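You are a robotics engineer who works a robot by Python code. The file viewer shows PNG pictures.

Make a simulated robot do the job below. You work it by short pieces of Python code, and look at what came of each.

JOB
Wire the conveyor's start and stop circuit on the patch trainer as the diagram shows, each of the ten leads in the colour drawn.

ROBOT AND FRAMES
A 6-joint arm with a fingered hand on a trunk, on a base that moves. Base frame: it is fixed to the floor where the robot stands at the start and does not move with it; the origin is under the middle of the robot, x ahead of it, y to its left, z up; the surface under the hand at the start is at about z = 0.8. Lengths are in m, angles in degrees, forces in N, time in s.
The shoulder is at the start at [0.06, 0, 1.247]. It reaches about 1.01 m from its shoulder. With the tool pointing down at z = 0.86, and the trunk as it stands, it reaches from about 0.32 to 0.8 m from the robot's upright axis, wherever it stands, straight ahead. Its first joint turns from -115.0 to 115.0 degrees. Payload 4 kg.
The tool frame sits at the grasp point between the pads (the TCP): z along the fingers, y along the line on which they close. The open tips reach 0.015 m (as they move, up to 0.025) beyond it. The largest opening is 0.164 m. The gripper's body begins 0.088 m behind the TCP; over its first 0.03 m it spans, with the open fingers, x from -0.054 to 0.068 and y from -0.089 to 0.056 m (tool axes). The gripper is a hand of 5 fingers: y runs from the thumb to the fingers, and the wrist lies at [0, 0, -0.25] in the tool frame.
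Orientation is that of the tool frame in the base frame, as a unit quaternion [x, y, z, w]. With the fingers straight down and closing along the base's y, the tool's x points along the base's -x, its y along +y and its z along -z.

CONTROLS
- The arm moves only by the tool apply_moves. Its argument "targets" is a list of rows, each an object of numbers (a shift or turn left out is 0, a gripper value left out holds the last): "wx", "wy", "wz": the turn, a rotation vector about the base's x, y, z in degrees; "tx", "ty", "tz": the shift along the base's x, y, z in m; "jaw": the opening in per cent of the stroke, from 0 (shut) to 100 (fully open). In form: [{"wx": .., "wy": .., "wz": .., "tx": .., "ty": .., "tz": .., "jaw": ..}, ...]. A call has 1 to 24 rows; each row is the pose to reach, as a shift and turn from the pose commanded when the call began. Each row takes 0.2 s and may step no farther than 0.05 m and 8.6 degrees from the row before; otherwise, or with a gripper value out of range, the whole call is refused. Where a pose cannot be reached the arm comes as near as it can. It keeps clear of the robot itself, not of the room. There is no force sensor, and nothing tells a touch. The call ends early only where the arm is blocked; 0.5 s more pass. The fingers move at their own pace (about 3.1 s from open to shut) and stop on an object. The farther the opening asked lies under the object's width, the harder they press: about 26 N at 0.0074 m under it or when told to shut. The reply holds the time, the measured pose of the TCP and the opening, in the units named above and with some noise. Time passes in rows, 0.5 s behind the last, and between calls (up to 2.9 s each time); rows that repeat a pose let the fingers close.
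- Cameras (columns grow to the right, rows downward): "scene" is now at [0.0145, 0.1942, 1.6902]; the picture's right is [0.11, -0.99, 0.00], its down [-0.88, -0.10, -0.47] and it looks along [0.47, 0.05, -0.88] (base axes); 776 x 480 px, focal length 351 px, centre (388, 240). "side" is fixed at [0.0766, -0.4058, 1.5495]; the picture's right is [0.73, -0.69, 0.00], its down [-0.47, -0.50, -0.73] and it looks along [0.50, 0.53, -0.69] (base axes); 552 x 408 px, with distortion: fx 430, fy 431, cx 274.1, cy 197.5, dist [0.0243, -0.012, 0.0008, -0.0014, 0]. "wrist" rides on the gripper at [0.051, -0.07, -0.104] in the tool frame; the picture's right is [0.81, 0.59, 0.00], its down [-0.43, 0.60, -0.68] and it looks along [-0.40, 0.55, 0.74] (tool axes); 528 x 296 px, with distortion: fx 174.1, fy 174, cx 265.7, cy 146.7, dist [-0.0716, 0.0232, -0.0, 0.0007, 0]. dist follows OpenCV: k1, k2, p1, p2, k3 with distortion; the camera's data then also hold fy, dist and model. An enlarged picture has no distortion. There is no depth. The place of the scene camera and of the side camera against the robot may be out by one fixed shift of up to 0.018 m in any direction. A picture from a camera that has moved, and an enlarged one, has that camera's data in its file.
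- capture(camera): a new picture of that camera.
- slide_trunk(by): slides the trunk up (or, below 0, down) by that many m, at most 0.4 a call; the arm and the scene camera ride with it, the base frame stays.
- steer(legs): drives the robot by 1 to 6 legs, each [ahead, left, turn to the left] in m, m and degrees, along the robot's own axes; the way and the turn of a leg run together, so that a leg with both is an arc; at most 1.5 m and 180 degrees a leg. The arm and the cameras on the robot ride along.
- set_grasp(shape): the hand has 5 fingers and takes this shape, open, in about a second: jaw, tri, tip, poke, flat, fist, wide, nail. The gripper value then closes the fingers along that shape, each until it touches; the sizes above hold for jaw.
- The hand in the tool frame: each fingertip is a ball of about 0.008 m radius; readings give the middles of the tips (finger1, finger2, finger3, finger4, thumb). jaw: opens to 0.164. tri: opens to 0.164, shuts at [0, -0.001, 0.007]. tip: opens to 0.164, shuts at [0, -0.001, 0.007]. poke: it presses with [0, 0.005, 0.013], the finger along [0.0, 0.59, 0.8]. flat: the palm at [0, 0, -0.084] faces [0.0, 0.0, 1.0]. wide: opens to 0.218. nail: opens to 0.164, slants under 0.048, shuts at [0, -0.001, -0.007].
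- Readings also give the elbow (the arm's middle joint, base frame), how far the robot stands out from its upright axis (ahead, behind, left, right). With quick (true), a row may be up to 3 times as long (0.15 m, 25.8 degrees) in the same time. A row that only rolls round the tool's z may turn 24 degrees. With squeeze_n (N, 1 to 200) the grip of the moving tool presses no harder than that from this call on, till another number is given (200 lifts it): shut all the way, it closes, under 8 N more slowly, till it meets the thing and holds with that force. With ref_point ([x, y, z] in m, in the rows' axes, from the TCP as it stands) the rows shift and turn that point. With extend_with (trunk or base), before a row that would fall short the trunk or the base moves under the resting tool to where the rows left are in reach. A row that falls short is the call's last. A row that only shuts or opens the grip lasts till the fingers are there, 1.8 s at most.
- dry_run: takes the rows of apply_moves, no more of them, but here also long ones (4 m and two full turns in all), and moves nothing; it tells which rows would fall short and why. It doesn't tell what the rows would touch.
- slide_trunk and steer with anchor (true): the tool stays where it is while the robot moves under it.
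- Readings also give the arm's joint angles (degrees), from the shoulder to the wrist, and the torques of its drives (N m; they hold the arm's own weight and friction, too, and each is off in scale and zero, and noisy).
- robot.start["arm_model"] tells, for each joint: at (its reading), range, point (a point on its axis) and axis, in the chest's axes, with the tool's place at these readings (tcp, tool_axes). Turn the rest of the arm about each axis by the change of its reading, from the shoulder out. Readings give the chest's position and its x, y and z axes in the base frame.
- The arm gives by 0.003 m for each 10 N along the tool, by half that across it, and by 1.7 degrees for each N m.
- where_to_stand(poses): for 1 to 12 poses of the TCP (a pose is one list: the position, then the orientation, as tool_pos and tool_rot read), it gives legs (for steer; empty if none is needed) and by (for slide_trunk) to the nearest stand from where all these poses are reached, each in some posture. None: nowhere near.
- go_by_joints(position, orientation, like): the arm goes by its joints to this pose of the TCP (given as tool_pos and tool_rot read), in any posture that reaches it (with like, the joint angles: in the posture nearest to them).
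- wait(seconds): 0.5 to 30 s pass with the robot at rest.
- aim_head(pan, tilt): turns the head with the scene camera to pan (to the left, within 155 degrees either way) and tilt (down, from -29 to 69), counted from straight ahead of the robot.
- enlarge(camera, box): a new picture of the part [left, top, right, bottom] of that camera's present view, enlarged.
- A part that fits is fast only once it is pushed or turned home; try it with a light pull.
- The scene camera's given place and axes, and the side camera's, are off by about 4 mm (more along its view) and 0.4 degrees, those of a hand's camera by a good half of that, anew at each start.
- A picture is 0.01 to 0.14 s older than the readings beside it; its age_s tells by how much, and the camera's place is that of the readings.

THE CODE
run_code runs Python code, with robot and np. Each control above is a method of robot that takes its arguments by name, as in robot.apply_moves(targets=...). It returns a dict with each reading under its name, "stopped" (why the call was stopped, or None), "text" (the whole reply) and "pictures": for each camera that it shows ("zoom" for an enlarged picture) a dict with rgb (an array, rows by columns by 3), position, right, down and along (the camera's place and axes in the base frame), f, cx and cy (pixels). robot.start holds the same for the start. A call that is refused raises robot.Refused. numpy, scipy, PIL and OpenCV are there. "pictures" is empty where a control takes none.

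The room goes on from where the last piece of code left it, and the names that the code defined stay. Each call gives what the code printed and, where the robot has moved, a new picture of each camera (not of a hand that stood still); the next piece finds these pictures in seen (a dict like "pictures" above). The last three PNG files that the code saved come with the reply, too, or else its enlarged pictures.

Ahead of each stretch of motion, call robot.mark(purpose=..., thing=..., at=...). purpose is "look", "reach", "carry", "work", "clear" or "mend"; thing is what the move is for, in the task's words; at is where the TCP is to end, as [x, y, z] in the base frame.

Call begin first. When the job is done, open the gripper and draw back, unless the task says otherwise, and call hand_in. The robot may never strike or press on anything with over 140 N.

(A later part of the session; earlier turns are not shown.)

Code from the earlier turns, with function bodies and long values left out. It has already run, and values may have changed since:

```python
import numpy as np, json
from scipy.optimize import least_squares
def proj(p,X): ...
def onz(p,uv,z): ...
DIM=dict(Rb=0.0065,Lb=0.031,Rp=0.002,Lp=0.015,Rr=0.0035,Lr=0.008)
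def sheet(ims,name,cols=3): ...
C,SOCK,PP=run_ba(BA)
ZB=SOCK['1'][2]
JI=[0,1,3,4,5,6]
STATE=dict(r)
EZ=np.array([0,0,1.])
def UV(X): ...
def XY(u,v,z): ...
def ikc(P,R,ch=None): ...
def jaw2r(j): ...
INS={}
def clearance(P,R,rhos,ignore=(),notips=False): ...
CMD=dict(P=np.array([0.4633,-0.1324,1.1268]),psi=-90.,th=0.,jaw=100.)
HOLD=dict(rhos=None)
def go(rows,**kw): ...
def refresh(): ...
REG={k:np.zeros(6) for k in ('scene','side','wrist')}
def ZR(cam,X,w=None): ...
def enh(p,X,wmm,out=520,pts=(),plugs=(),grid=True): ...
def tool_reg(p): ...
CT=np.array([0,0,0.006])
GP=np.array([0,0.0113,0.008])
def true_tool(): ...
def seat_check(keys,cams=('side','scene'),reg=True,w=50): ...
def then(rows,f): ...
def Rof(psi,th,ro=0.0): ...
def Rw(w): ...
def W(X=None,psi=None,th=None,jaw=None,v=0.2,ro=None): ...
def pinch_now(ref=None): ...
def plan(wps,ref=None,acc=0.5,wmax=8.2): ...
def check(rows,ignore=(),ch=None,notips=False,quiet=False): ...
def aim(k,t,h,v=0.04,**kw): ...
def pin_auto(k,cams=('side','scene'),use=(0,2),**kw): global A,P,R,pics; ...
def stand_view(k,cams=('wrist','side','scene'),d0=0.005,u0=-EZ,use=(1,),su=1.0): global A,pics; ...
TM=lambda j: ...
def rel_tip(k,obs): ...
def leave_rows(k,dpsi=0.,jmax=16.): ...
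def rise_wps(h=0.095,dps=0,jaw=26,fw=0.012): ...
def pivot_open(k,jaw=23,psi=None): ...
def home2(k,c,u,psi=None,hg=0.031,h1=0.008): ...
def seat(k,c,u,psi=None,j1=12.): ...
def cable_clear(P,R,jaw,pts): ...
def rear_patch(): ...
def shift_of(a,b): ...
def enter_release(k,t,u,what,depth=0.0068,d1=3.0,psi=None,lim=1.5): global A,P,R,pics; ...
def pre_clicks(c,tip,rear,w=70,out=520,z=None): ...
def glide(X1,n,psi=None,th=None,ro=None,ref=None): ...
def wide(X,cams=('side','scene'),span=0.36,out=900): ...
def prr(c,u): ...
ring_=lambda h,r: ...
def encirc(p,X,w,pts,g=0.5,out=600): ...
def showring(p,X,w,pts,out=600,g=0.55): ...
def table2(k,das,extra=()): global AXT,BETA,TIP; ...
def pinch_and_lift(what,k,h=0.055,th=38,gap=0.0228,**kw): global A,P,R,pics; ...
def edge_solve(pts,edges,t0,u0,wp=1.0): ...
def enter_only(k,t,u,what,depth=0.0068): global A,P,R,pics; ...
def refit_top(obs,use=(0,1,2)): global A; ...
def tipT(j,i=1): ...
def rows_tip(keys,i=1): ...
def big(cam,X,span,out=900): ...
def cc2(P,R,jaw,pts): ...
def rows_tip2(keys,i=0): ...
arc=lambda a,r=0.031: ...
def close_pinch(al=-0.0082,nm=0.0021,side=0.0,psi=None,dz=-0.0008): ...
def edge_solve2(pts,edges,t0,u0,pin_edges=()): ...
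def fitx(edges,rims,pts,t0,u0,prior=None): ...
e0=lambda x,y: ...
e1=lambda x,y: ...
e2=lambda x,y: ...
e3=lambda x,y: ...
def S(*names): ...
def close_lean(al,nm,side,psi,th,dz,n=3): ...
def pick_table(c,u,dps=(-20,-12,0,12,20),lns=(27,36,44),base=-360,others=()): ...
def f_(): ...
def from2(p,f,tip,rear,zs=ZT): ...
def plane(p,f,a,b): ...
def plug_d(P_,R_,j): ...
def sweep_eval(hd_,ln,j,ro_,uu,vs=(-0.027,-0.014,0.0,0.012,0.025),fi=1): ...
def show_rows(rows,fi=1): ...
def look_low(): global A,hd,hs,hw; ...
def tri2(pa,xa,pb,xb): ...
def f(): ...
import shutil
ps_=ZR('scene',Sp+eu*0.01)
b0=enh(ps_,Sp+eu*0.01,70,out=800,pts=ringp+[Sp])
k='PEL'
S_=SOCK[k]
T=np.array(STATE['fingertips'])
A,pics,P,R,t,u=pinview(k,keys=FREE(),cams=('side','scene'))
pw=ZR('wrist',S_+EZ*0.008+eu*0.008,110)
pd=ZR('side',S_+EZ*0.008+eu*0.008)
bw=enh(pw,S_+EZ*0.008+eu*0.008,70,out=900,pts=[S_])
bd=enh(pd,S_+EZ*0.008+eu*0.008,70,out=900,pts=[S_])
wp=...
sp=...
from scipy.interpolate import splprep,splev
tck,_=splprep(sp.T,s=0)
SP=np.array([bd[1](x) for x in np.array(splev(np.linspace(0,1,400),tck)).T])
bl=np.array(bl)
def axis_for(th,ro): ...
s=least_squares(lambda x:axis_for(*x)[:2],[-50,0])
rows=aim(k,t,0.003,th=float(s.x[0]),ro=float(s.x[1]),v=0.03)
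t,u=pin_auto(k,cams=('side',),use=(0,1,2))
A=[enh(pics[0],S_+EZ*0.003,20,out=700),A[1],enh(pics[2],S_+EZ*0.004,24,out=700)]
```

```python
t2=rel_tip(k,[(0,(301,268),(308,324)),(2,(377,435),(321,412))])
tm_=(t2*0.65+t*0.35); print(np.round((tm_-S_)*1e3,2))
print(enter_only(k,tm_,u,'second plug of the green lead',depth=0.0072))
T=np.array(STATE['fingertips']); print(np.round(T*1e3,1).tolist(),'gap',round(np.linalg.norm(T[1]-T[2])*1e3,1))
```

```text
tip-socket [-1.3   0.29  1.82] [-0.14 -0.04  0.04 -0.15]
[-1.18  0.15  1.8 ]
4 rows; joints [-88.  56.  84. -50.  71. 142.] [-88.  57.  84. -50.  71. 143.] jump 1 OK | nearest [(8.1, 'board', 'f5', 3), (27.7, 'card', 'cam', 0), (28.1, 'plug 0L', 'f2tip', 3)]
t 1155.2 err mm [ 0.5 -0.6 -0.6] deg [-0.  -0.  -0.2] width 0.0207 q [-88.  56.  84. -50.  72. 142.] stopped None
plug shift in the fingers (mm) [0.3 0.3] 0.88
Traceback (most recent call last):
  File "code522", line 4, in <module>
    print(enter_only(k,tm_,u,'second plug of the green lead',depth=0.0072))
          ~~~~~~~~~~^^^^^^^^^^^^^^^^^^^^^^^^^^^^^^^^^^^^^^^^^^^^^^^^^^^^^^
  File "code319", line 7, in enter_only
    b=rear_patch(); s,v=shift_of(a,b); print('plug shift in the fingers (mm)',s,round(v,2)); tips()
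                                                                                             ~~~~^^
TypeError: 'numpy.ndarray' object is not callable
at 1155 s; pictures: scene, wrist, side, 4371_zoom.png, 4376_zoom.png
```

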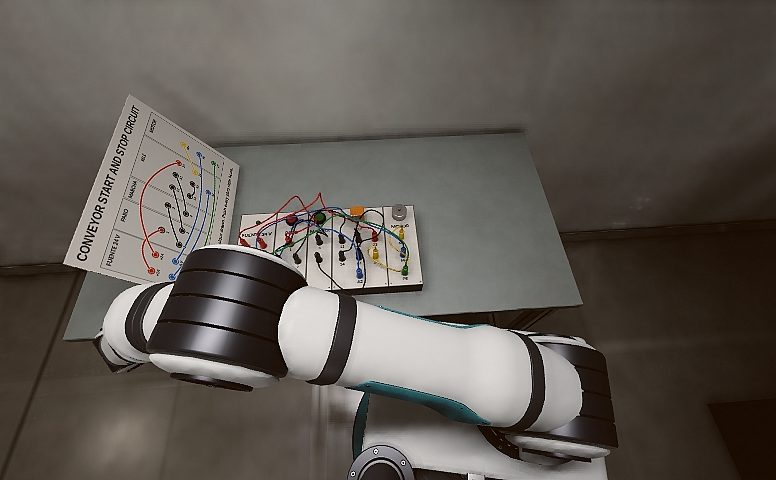

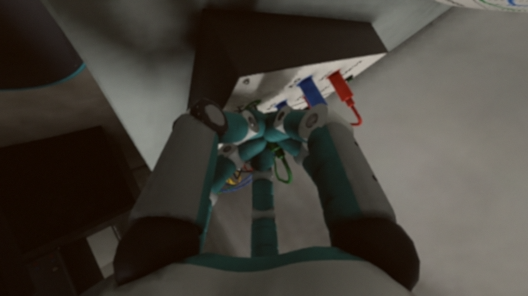

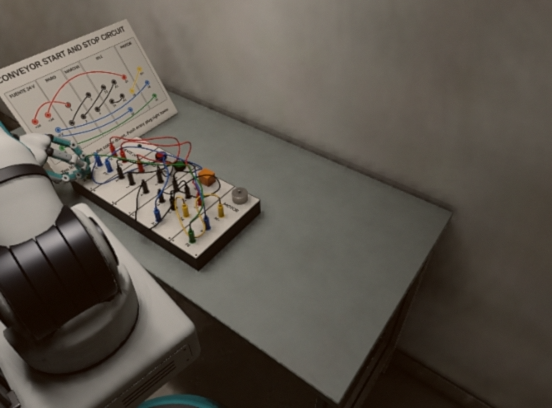

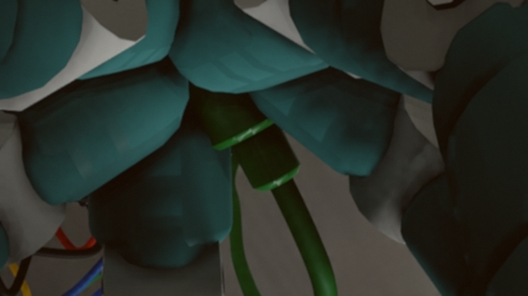

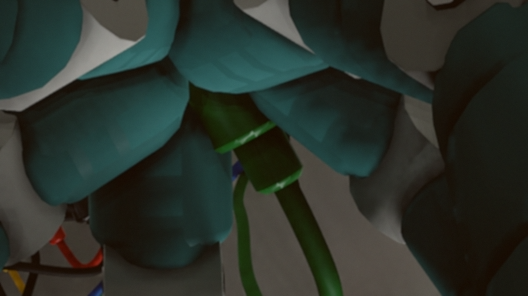

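```python
tips=lambda:print(np.round(np.array(STATE['fingertips'])*1e3,1).tolist())
tips(); print(REG['wrist'],GP,CT)
pw=ZR('wrist',S_+EZ*0.005); pd=ZR('side',S_+EZ*0.015)
c0=S_+EZ*(0.0305-0.007)
sheet([enh(pw,S_+EZ*0.005,34,out=700,pts=[S_])[0],enh(pd,S_+EZ*0.018,70,out=700,pts=[S_],plugs=[(c0,-EZ)])[0]],'b.png')
for ps2 in (None,-208.):
    rows=pivot_open(k,psi=ps2); check(rows)
for w in rows:
    R_=Rw(w); print(np.round(UV(w['P']-S_)*1e3),round(w['psi']),round(w['th']),round(w['jaw']),np.round(ikc(w['P'],R_)[JI]),[(float(a),b,c_) for a,b,c_ in clearance(w['P'],R_,[jaw2r(max(w['jaw'],8))]*5)[:3]],cc2(w['P'],R_,max(w['jaw'],8),bl))
```

```text
[[8.9, -3.6, 1.0], [11.5, 7.9, 6.0], [-12.2, 9.3, 4.6], [-7.4, -2.6, 1.3], [0.3, -12.0, 2.2]]
[ 0.2454 -1.8474 -0.4129 -0.183  -0.0226 -0.022 ] [0.0003 0.0079 0.0053] [0.    0.    0.006]
15 rows; joints [-87.  41.  86. -46.  43.  92.] [-69.  54.  96.   0.  66. 140.] jump 10 OK | nearest [(10.3, 'board', 'f5tip', 0), (12.8, 'plug 0L', 'f2', 14), (13.6, 'plug 0R', 'f2', 14)]
15 rows; joints [-87.  41.  86. -46.  43.  92.] [-69.  54.  96.   0.  66. 140.] jump 10 OK | nearest [(10.3, 'board', 'f5tip', 0), (11.4, 'plug 0R', 'f2', 14), (14.8, 'plug 0L', 'f2', 13)]
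[-9.  4. 31.] -203 -44 5 [-87.  54.  86. -46.  66. 140.] [(6.8, 'board', 'f5tip'), (26.3, 'card', 'cam'), (28.6, 'plug 0L', 'f2tip')] (10.5, 'f2tip')
[-9.  4. 31.] -203 -38 5 [-85.  51.  89. -42.  61. 136.] [(8.6, 'board', 'f5tip'), (23.2, 'card', 'cam'), (28.0, 'plug 0L', 'f2')] (10.0, 'f2tip')
[-9.  4. 32.] -203 -32 5 [-83.  48.  91. -37.  56. 131.] [(10.5, 'board', 'f5tip'), (18.6, 'card', 'cam'), (27.1, 'plug 0L', 'f2')] (9.5, 'f2tip')
[-9.  4. 33.] -203 -25 5 [-81.  46.  92. -32.  52. 126.] [(12.6, 'board', 'f5tip'), (25.8, 'card', 'cam'), (25.9, 'plug 0L', 'f2')] (9.0, 'f2tip')
[-9.  4. 34.] -203 -19 5 [-78.  44.  94. -25.  48. 119.] [(14.8, 'board', 'f5tip'), (24.1, 'plug 0L', 'f2'), (31.0, 'plug 0R', 'f2')] (8.5, 'f2tip')
[-8.  4. 35.] -203 -13 5 [-75.  42.  95. -18.  46. 111.] [(17.0, 'board', 'f5tip'), (22.3, 'plug 0L', 'f2'), (29.5, 'plug 0R', 'f2')] (8.0, 'f2tip')
[-8.  4. 36.] -203 -6 5 [-73.  42.  95.  -9.  44. 102.] [(19.4, 'board', 'f5tip'), (20.6, 'plug 0L', 'f2'), (27.0, 'plug 0R', 'f2')] (7.5, 'f2tip')
[-7.  4. 37.] -203 0 5 [-70.  41.  96.   0.  43.  92.] [(18.2, 'plug 0L', 'f2'), (21.8, 'board', 'f1tip'), (24.0, 'plug 0R', 'f2')] (7.1, 'f2tip')
[-12.   6.  37.] -203 0 10 [-70.  41.  96.   0.  43.  93.] [(19.0, 'plug 0L', 'f2'), (21.8, 'board', 'f1tip'), (27.5, 'plug 0R', 'f2')] (9.0, 'f2tip')
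[-15.   8.  37.] -203 0 15 [-71.  41.  96.   0.  43.  93.] [(18.5, 'plug 0L', 'f2'), (21.8, 'board', 'f1tip'), (28.9, 'plug 0R', 'f2')] (9.1, 'f2tip')
[-17.  10.  37.] -203 0 20 [-71.  41.  96.   0.  43.  94.] [(18.2, 'plug 0L', 'f2'), (21.8, 'board', 'f1tip'), (30.4, 'plug 0R', 'f2')] (9.2, 'f2tip')
[-19.  11.  37.] -203 0 23 [-71.  41.  96.   0.  43.  94.] [(18.1, 'plug 0L', 'f2'), (21.8, 'board', 'f1tip'), (31.4, 'plug 0R', 'f2')] (9.4, 'f2tip')
[-13.   7.  38.] -205 0 23 [-70.  41.  96.   0.  43.  95.] [(16.0, 'plug 0L', 'f2'), (22.4, 'board', 'f1tip'), (24.9, 'plug 0R', 'f2')] (5.4, 'f2tip')
[-7.  3. 38.] -206 0 23 [-70.  41.  96.   0.  43.  96.] [(14.8, 'plug 0L', 'f2'), (18.0, 'plug 0R', 'f2'), (23.0, 'board', 'f1tip')] (4.3, 'f2tip')
[-2. -1. 39.] -208 0 23 [-69.  41.  96.   0.  43.  97.] [(11.4, 'plug 0R', 'f2'), (15.1, 'plug 0L', 'f2'), (23.5, 'board', 'f1tip')] (6.3, 'f2tip')
at 1157 s; pictures: b.png
```

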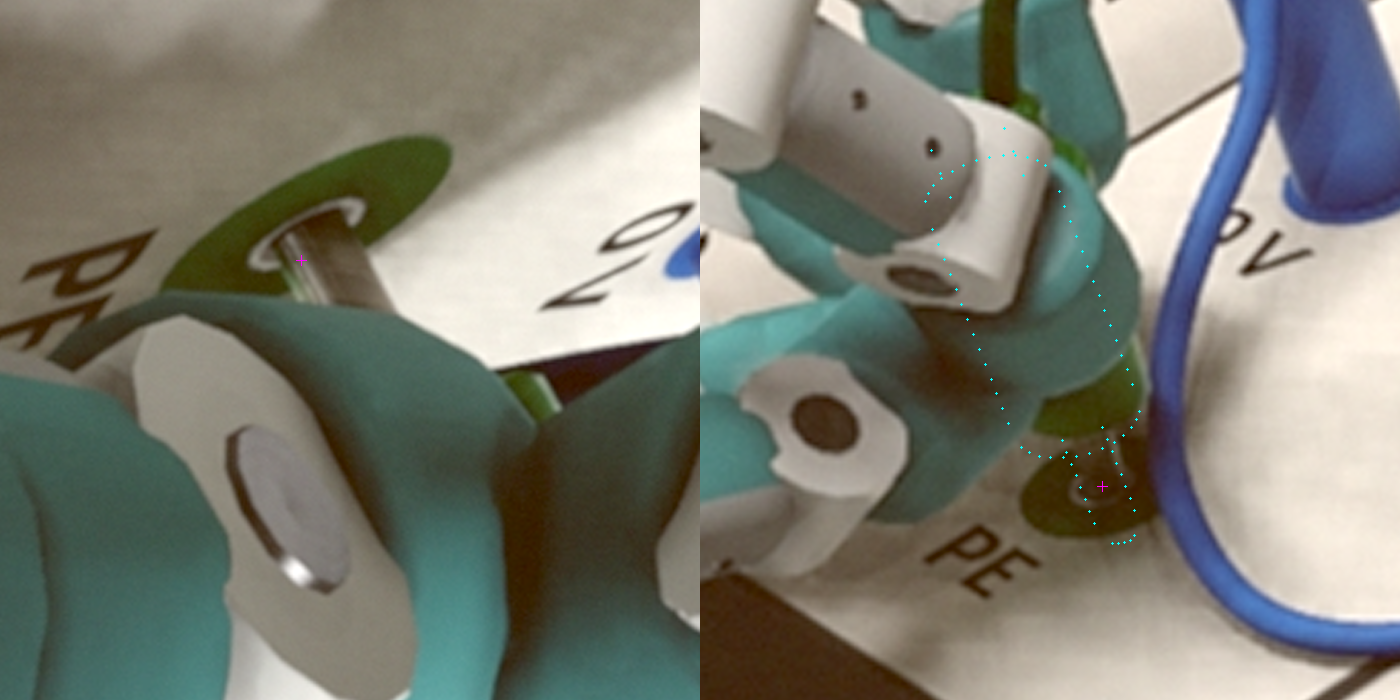

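```python
r0=[dict(CMD,P=CMD['P']-EZ*0.0022)]
P,R=true_tool(); print(np.round((P-CMD['P'])*1e3,1))
def f():
    g0=pinch_now(GP); off=np.array([0.0005,0.0,0.0])
    r1=plan([W(g0-EZ*0.0005,th=0,ro=0,v=0.03)],ref=GP,wmax=7)
    return r1
rows=then(r0,f); check(rows)
robot.mark(purpose='work',thing='second plug of the green lead into the left PE socket',at=[float(x) for x in rows[-1]['P']])
go(rows); tips(); refresh()
pw=ZR('wrist',S_+EZ*0.015,110); pd=ZR('side',S_+EZ*0.015)
sheet([enh(pw,S_+EZ*0.015,70,out=700,pts=[S_],plugs=[(c0,-EZ)])[0],enh(pd,S_+EZ*0.018,70,out=700,pts=[S_],plugs=[(c0,-EZ)])[0]],'b.png')
```

```text
[1.5 1.4 0.3]
9 rows; joints [-88.  41.  83. -50.  43.  92.] [-70.  57.  96.   0.  71. 143.] jump 10 OK | nearest [(5.9, 'board', 'f5', 0), (16.2, 'plug 0L', 'f2', 8), (18.6, 'card', 'cam', 3)]
t 1159.8 err mm [ 2.  -0.2 -0.2] deg [-0.2 -0.1 -0.1] width 0.0182 q [-70.  41.  95.  -0.  44.  93.] stopped None
[[8.9, -3.6, 1.0], [11.5, 7.9, 6.0], [-10.5, 7.8, 5.1], [-7.4, -3.2, 2.5], [0.1, -11.7, 4.3]]
at 1160 s; pictures: scene, wrist, side, b.png
```

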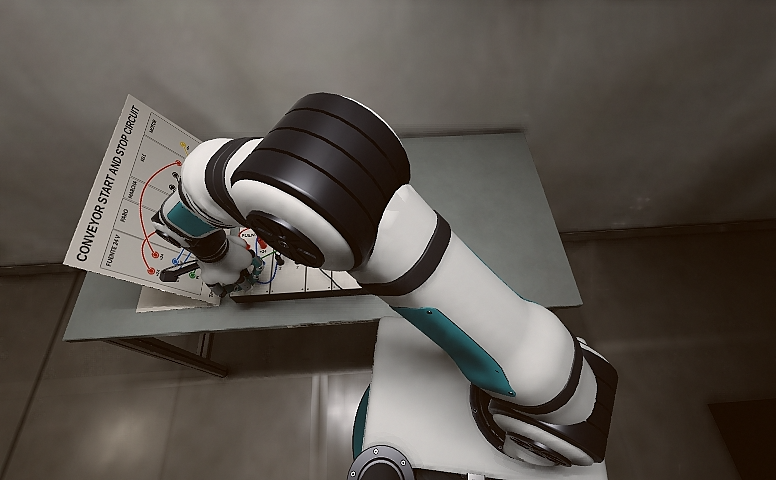

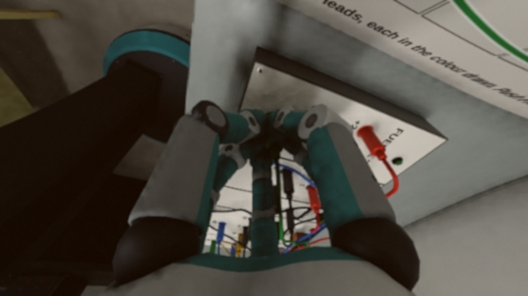

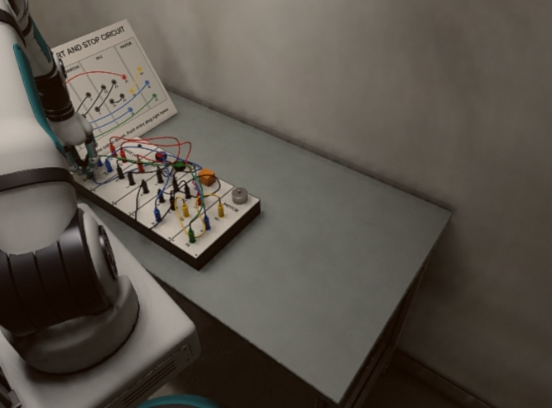

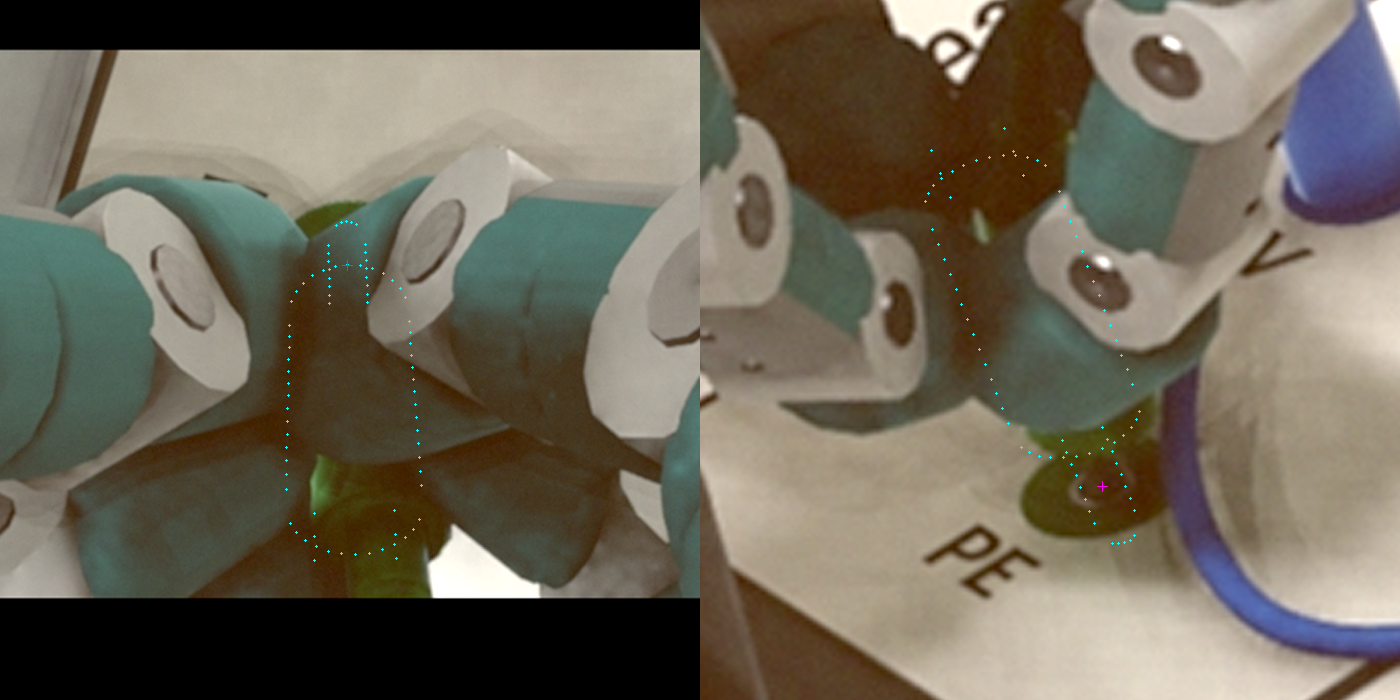

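```python
P,R=true_tool(); off=(P-CMD['P'])*[1,1,0]; print(np.round((P-CMD['P'])*1e3,1))
X=pinch_now(np.array([GP[0],GP[1],0.0063])); ps=CMD['psi']; print(np.round(UV(X-S_)*1e3,1))
r2=[dict(P=X-Rof(ps,0)@np.array([GP[0],max(TM(j)[1],GP[1]),0.0063]),psi=ps,th=0.,ro=0.,jaw=float(j)) for j in (10,15,20,22)]
fin=(S_-off)*[1,1,0]+EZ*(X[2]+0.002)
rows=then(r2,lambda:plan([W(fin,v=0.04)],ref=CT)); check(rows)
go(rows); HOLD['rhos']=None
c,u=stand_view(k,cams=('wrist','side'),use=(0,1),su=0.15,d0=0.007); print(REG['wrist'])
P,R=true_tool(); print(np.round([UV(t_-S_)*1e3 for t_ in P+np.array(STATE['fingertips'])@R.T],1))
```

```text
[1.4 0.8 1.2]
[-0.6 -0.5 28.6]
7 rows; joints [-71.  41.  96.   0.  43.  92.] [-69.  41.  96.   0.  43.  94.] jump 1 OK | nearest [(11.9, 'plug 0L', 'f2', 6), (13.5, 'plug 0R', 'f2', 6), (19.6, 'board', 'f1tip', 0)]
t 1163.8 err mm [ 1.6 -0.2  0. ] deg [-0.3  0.1 -0.1] width 0.0355 q [-69.  41.  95.  -0.  44.  92.] stopped None
depth 7.0 axis [-0.042  0.054 -0.998] [50, 51] 0.124
[-0.2243 -2.0314 -0.308  -0.2127  0.0271  0.006 ]
[[  8.   25.7  28.8]
 [ 25.7   0.6  30.9]
 [  9.3 -24.3  29.9]
 [-19.8 -15.8  31.1]
 [-21.3  13.8  29.8]]
at 1164 s; pictures: scene, wrist, side, a.png
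```

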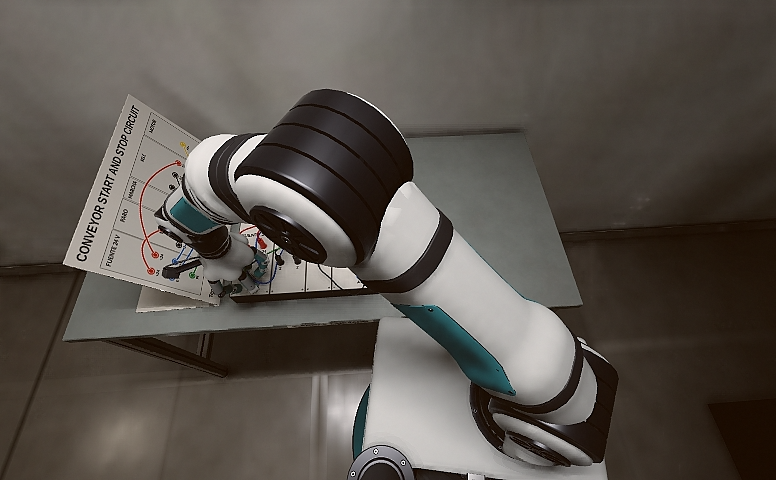

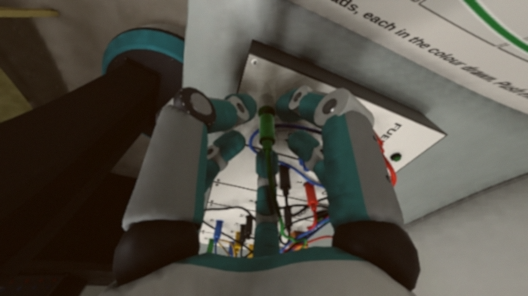

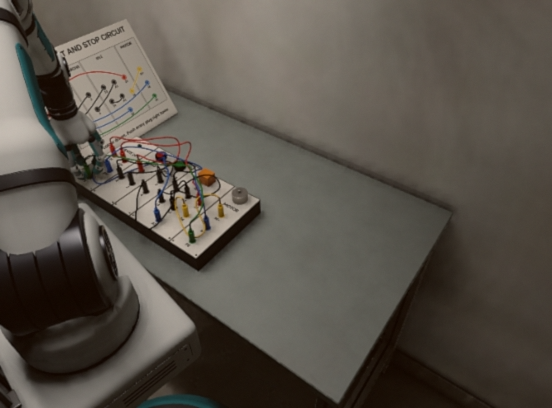

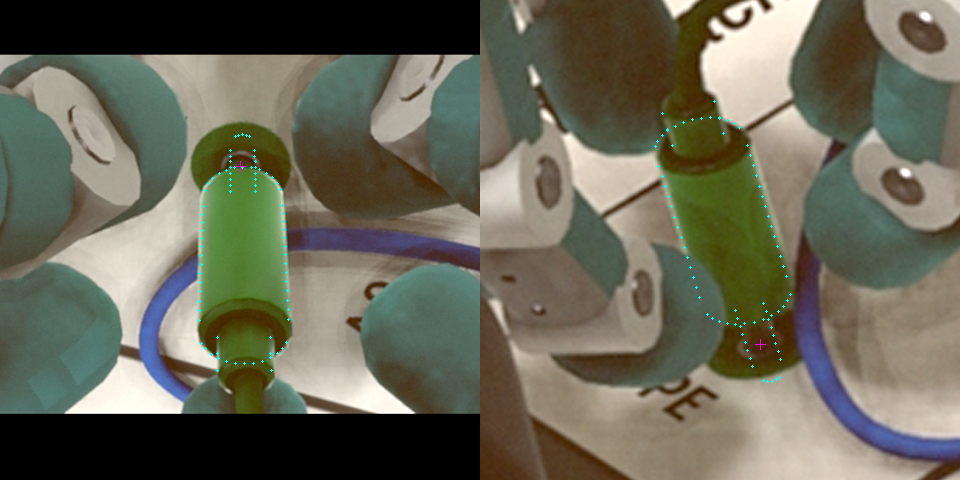

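```python
rows=home2(k,c,u,hg=0.0305,h1=0.0072); check(rows)
robot.mark(purpose='work',thing='second plug of the green lead pushed home in the left PE socket',at=[float(x) for x in rows[-1]['P']])
go(rows,squeeze_n=200); tips()
rw=REG['wrist'].copy(); refresh()
hw=ZR('wrist',S_+EZ*0.015,110); hd=ZR('side',S_+EZ*0.02); pl=[(S_+EZ*DIM['Lb']/2,-EZ)]
P,R=tool_reg(hw); print(np.round([UV(t_-S_)*1e3 for t_ in P+np.array(STATE['fingertips'])@R.T],1))
sheet([enh(p,S_+EZ*0.02,72,out=700,plugs=pl,pts=[S_])[0] for p in (hw,hd)],'a.png')
```

```text
12 rows; joints [-69.  41.  95.   0.  41.  92.] [-69.  44.  96.   0.  43.  92.] jump 1 OK | nearest [(-2.1, 'board', 'f1tip', 11), (8.2, 'plug 0L', 'f2', 11), (10.0, 'plug 0R', 'f2', 11)]
t 1167.4 err mm [ 2.8 -0.7 11.6] deg [ 0.  -0.3 -0. ] width 0.024 q [-69.  43.  95.  -0.  42.  92.] stopped None
[[9.7, -3.3, 1.0], [5.8, 8.8, 1.4], [-5.5, 8.6, 0.6], [-10.6, -2.8, 1.7], [0.2, -12.0, 2.6]]
[[ 3.4 10.4 24.6]
 [11.3  0.4 24.3]
 [ 4.9 -8.9 25. ]
 [-7.4 -6.9 23.9]
 [-9.1  7.2 23. ]]
at 1167 s; pictures: scene, wrist, side, a.png
```

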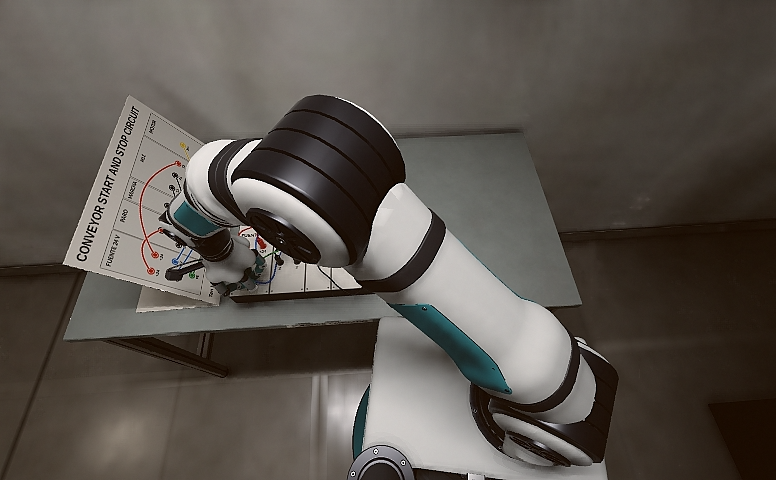

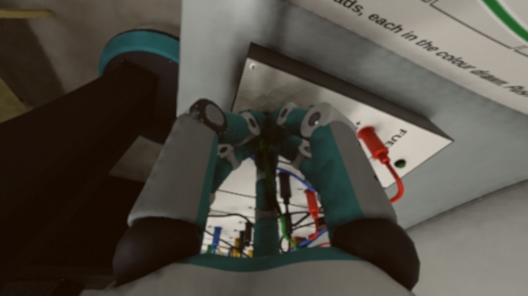

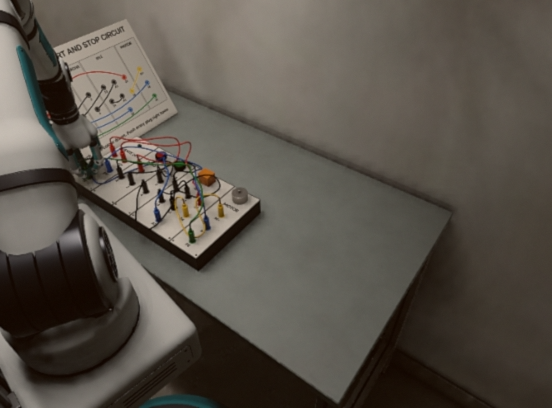

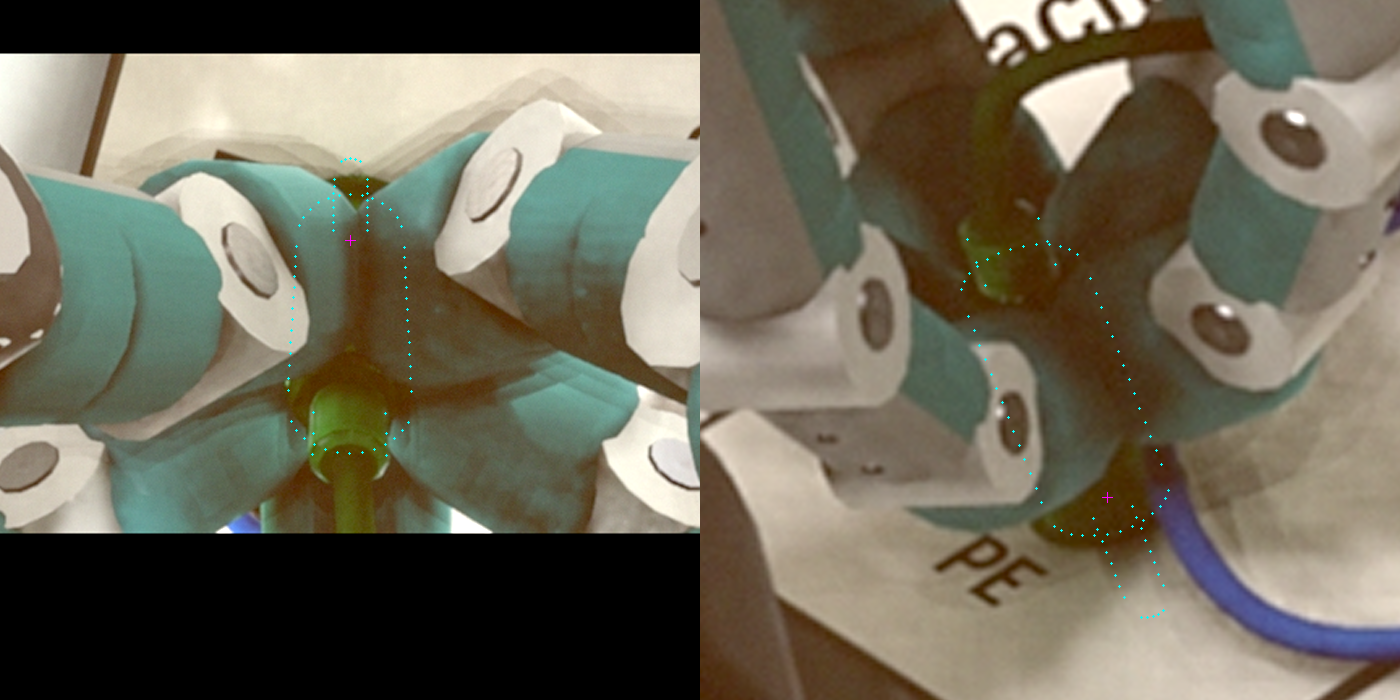

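```python
r1=leave_rows(k,0,18)
robot.mark(purpose='clear',thing='green plug seated in the left PE socket',at=[float(x) for x in r1[-1]['P']])
go(r1); INS[k]=1; refresh()
hw=ZR('wrist',S_+EZ*0.015,110); hd=ZR('side',S_+EZ*0.02)
sheet([enh(p,S_+EZ*0.02,72,out=700,plugs=pl,pts=[S_])[0] for p in (hw,hd)],'a.png')
print(robot.start['tool_pos'],robot.start['tool_rot'],robot.start['joint angles'])
rows=plan(rise_wps(h=0.14,jaw=26,fw=0)+[W(XY(0.39,0.30,ZB+0.20),psi=-215,jaw=50,v=0.22),W(XY(0.43,0.05,ZB+0.21),psi=-245,jaw=70,v=0.22),W(XY(0.46,-0.14,ZB+0.20),psi=-268,jaw=80,v=0.2)]); check(rows)
for w in rows[::2]:
    R_=Rw(w); print(np.round(UV(w['P']),3),round(w['psi']),round(w['jaw']),np.round(ikc(w['P'],R_)[JI]),[(float(a),b,c_) for a,b,c_ in clearance(w['P'],R_,[jaw2r(w['jaw'])]*5)[:3]])
```

```text
t 1168.9 err mm [ 1.6 -1.2 -0.2] deg [-0.3 -0.2  0.1] width 0.0296 q [-69.  42.  95.  -0.  43.  92.] stopped None
[0.4633, -0.1326, 1.1266] [0.0, 1.0, 0.0, -0.001] [18.1, 6.6, 0.0, 120.8, 0.0, 52.6, -108.1]
21 rows; joints [-69.  -5.  95.   0.  44.  86.] [  2.  41. 131.   0.  56.  97.] jump 7 OK | nearest [(7.5, 'plug PEL', 'f2tip', 0), (16.0, 'plug 0L', 'f2', 0), (17.1, 'plug 0R', 'f2', 0)]
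[0.379 0.446 0.885] -203 18 [-69.  41.  96.   0.  44.  92.] [(7.5, 'plug PEL', 'f2tip'), (16.0, 'plug 0L', 'f2'), (17.1, 'plug 0R', 'f2')]
[0.379 0.446 0.934] -203 20 [-69.  36.  96.   0.  49.  92.] [(42.9, 'plug PEL', 'f2tip'), (46.8, 'plug 0L', 'f2tip'), (47.1, 'plug 0R', 'f2tip')]
[0.379 0.445 0.992] -203 27 [-69.  31.  95.   0.  55.  92.] [(99.5, 'plug 0L', 'f2tip'), (99.6, 'plug 0R', 'f2tip'), (99.6, 'plug PEL', 'f2tip')]
[0.376 0.391 1.03 ] -208 39 [-66.  21. 103.   0.  56.  94.] [(135.4, 'plug 2L', 'f2tip'), (136.0, 'plug PEL', 'f1tip'), (139.0, 'plug 0R', 'f1tip')]
[0.375 0.312 1.049] -215 50 [-61.  10. 115.   0.  55.  96.] [(154.3, 'plug 4', 'f2tip'), (156.6, 'plug 2R', 'f1tip'), (157.8, 'plug 2L', 'f1tip')]
[0.386 0.231 1.054] -225 59 [-52.   2. 123.   0.  54.  97.] [(160.0, 'plug 4', 'f1tip'), (160.3, 'plug A1b', 'f2tip'), (160.5, 'plug A2', 'f3tip')]
[0.406 0.15  1.057] -235 65 [-41.  -3. 129.   0.  54.  95.] [(162.7, 'plug A2', 'f5tip'), (162.9, 'plug PER', 'f3tip'), (163.8, 'plug A1b', 'f1tip')]
[0.425 0.069 1.058] -245 70 [-28.  -5. 131.   0.  54.  93.] [(164.0, 'plug M+', 'f1tip'), (165.4, 'plug PER', 'f4tip'), (165.8, 'plug 24', 'f5tip')]
[ 0.44  -0.006  1.056] -254 74 [-15.  -5. 131.   0.  54.  90.] [(163.1, 'plug M-', 'f5tip'), (167.2, 'plug M+', 'f5tip'), (170.6, 'plug PER', 'f5tip')]
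[ 0.456 -0.082  1.051] -264 78 [ -4.  -2. 129.   0.  53.  87.] [(183.1, 'plug M+', 'f5tip'), (185.5, 'plug M-', 'f5tip'), (197.6, 'motor', 'f5tip')]
[ 0.463 -0.119  1.048] -268 80 [  2.   1. 127.   0.  53.  86.] [(201.6, 'plug M+', 'f5tip'), (206.6, 'plug M-', 'f5tip'), (209.4, 'motor', 'f5tip')]
at 1169 s; pictures: scene, wrist, side, a.png
```

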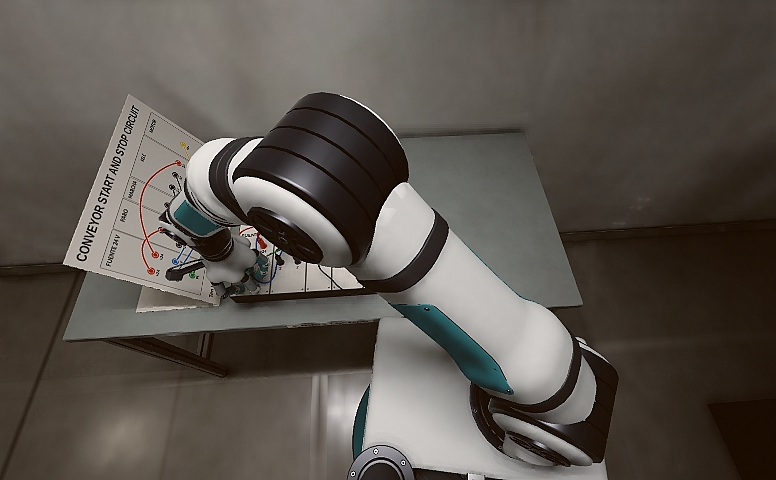

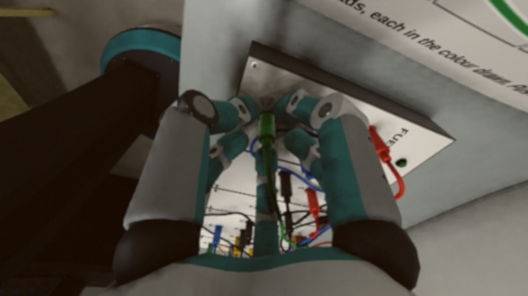

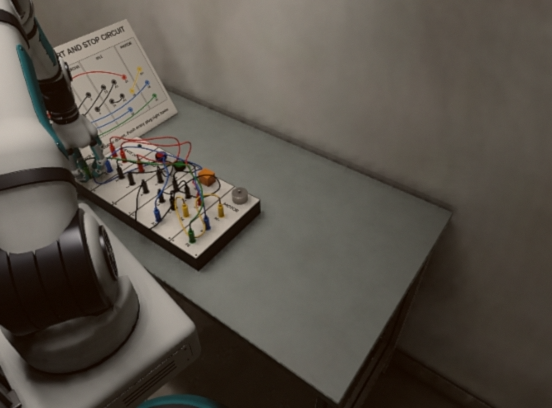

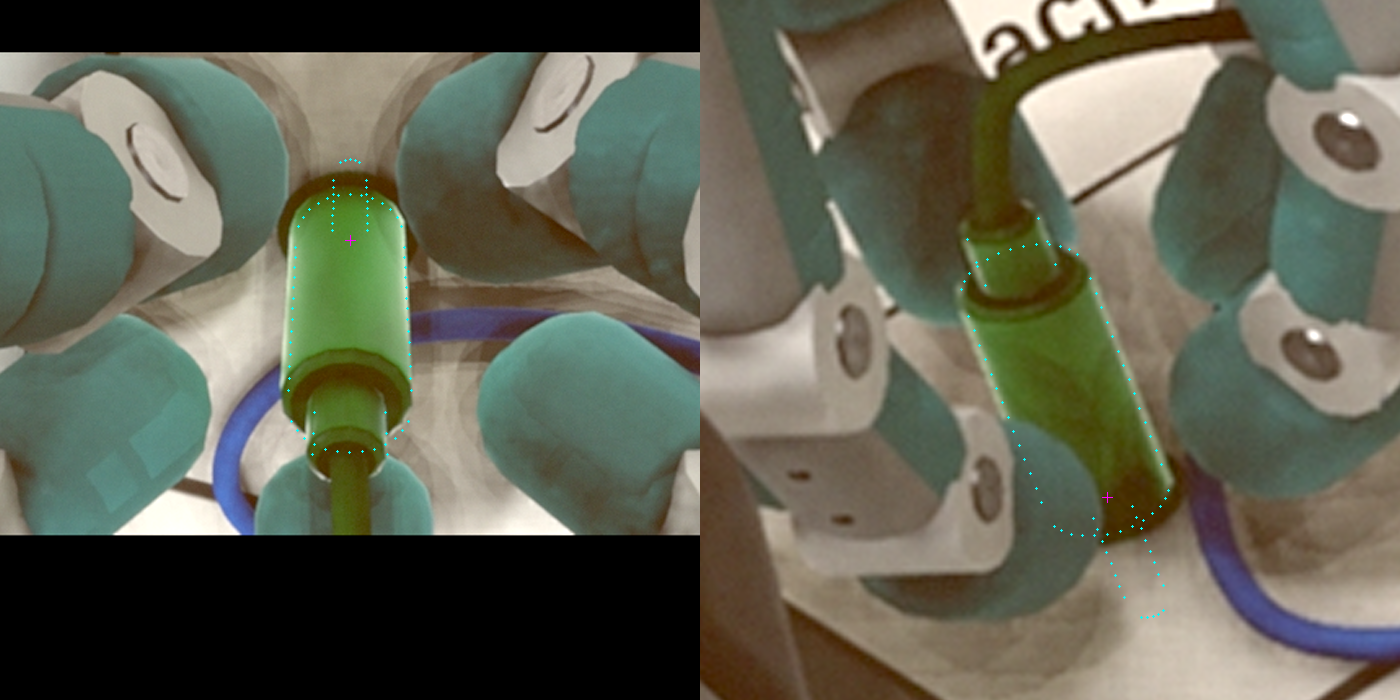

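```python
robot.mark(purpose='clear',thing='hand away from the patch trainer',at=[float(x) for x in rows[-1]['P']])
go(rows); refresh()
wide(XY(0.45,0.30,ZB+0.03),cams=('scene',),span=0.60,out=1800)
keys=list(SOCK); print(keys,len(keys))
def seat_sheet(keys,name):
    seat_check(keys,reg=False); shutil.copy('a.png',name)
REG['scene']=np.zeros(6); REG['side']=np.zeros(6)
seat_sheet(keys[:6],'s1.png'); 
import os; os.remove('a.png')
```

```text
t 1173.5 err mm [ 2.3 -2.5 -1.8] deg [-0.3  0.2  0.1] width 0.107 q [  1.   0. 126.  -0.  53.  86.] stopped None
['24L', '24R', '1', '3', '13', 'A1t', '23', 'M+', '0L', '0R', '2L', '2R', '4', '14', 'A1b', '24', 'M-', 'PEL', 'A2', 'PER'] 20
at 1174 s; pictures: scene, wrist, side, w.png, s1.png
```

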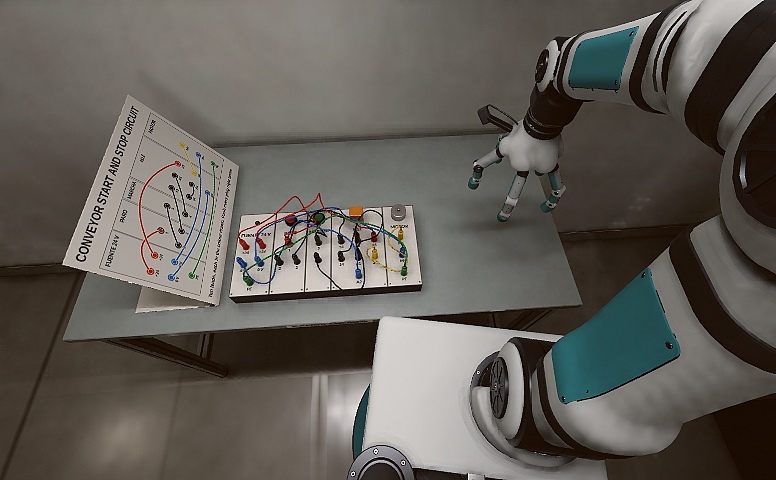

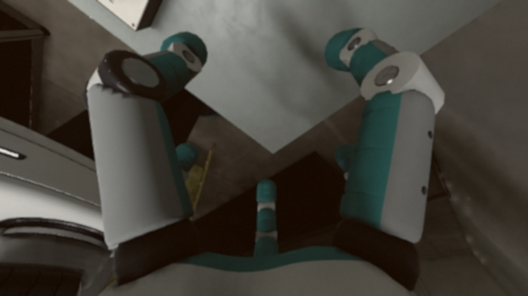

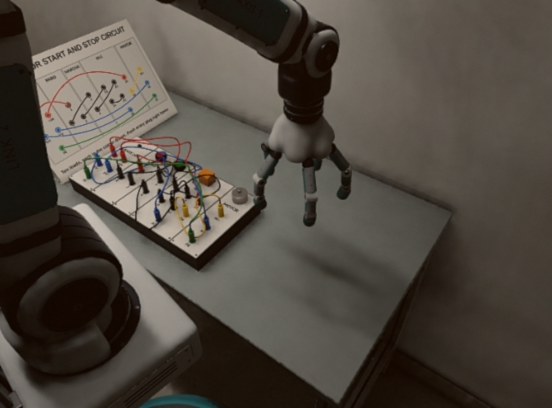

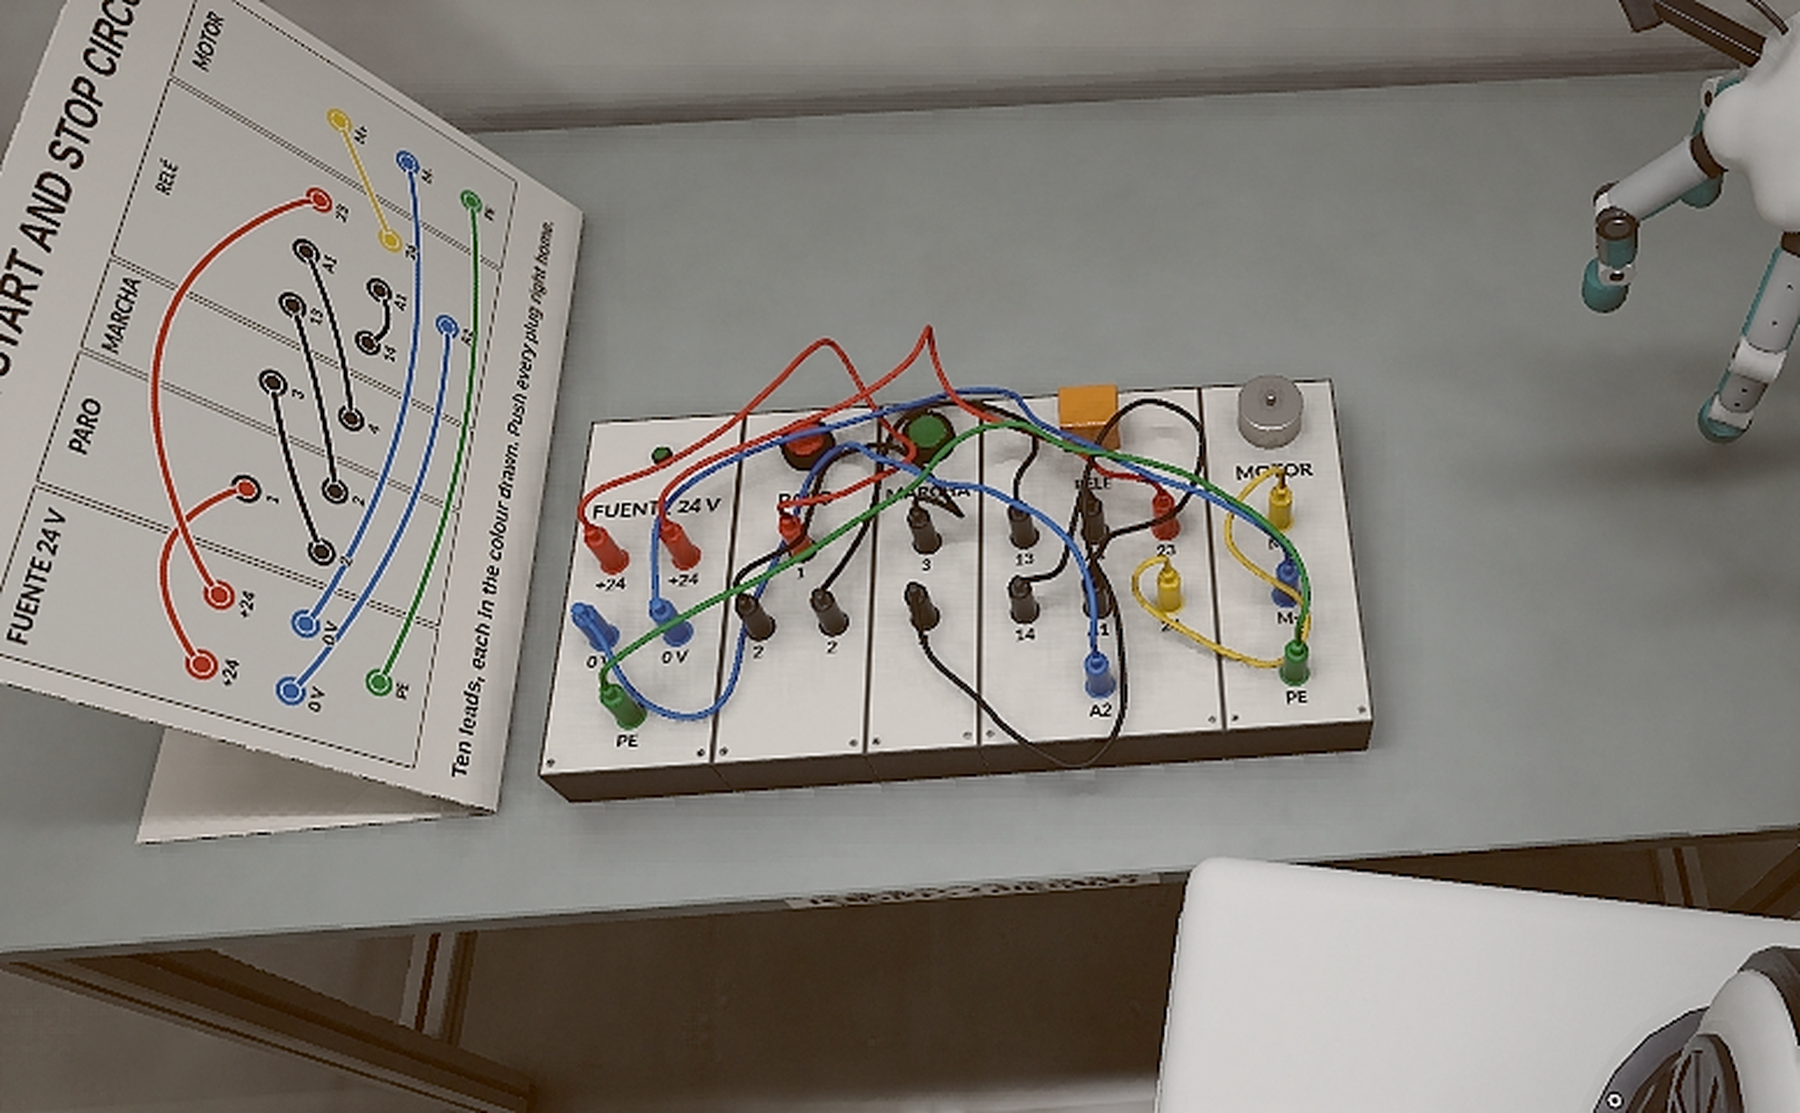

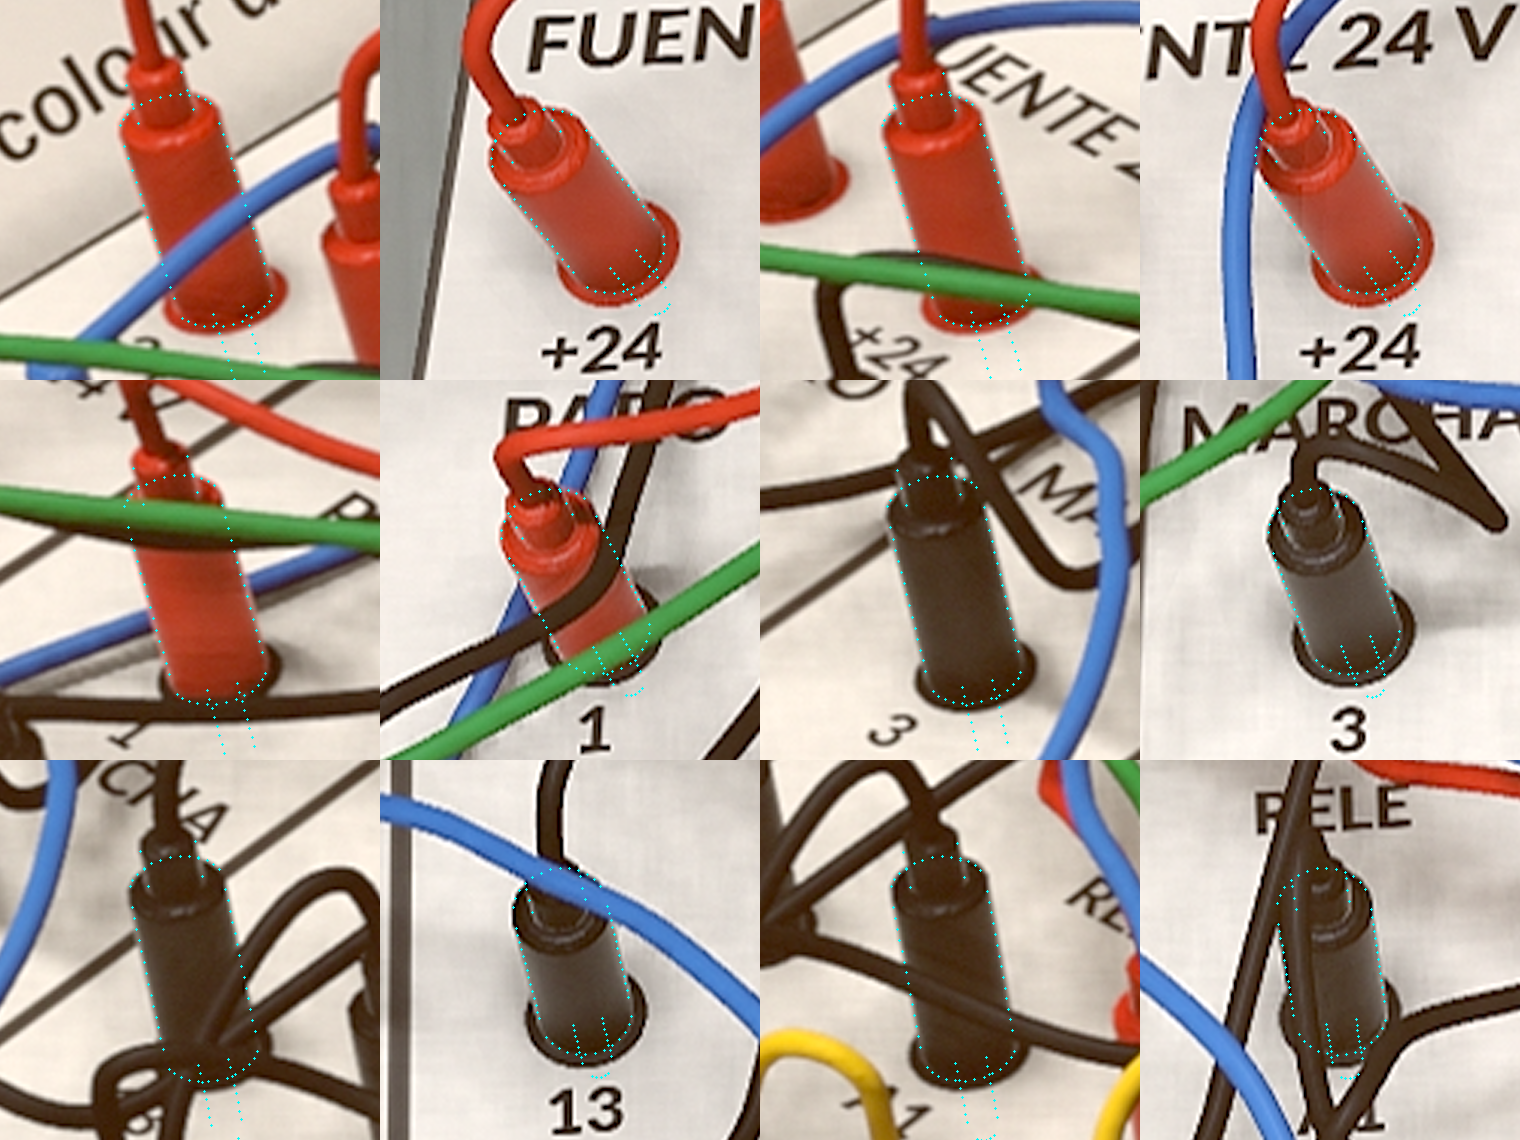

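```python
seat_sheet(keys[6:12],'s2.png'); seat_sheet(keys[12:16],'s3.png'); seat_sheet(keys[16:],'s4.png'); os.remove('a.png')
```

```text
at 1174 s; pictures: s2.png, s3.png, s4.png
```

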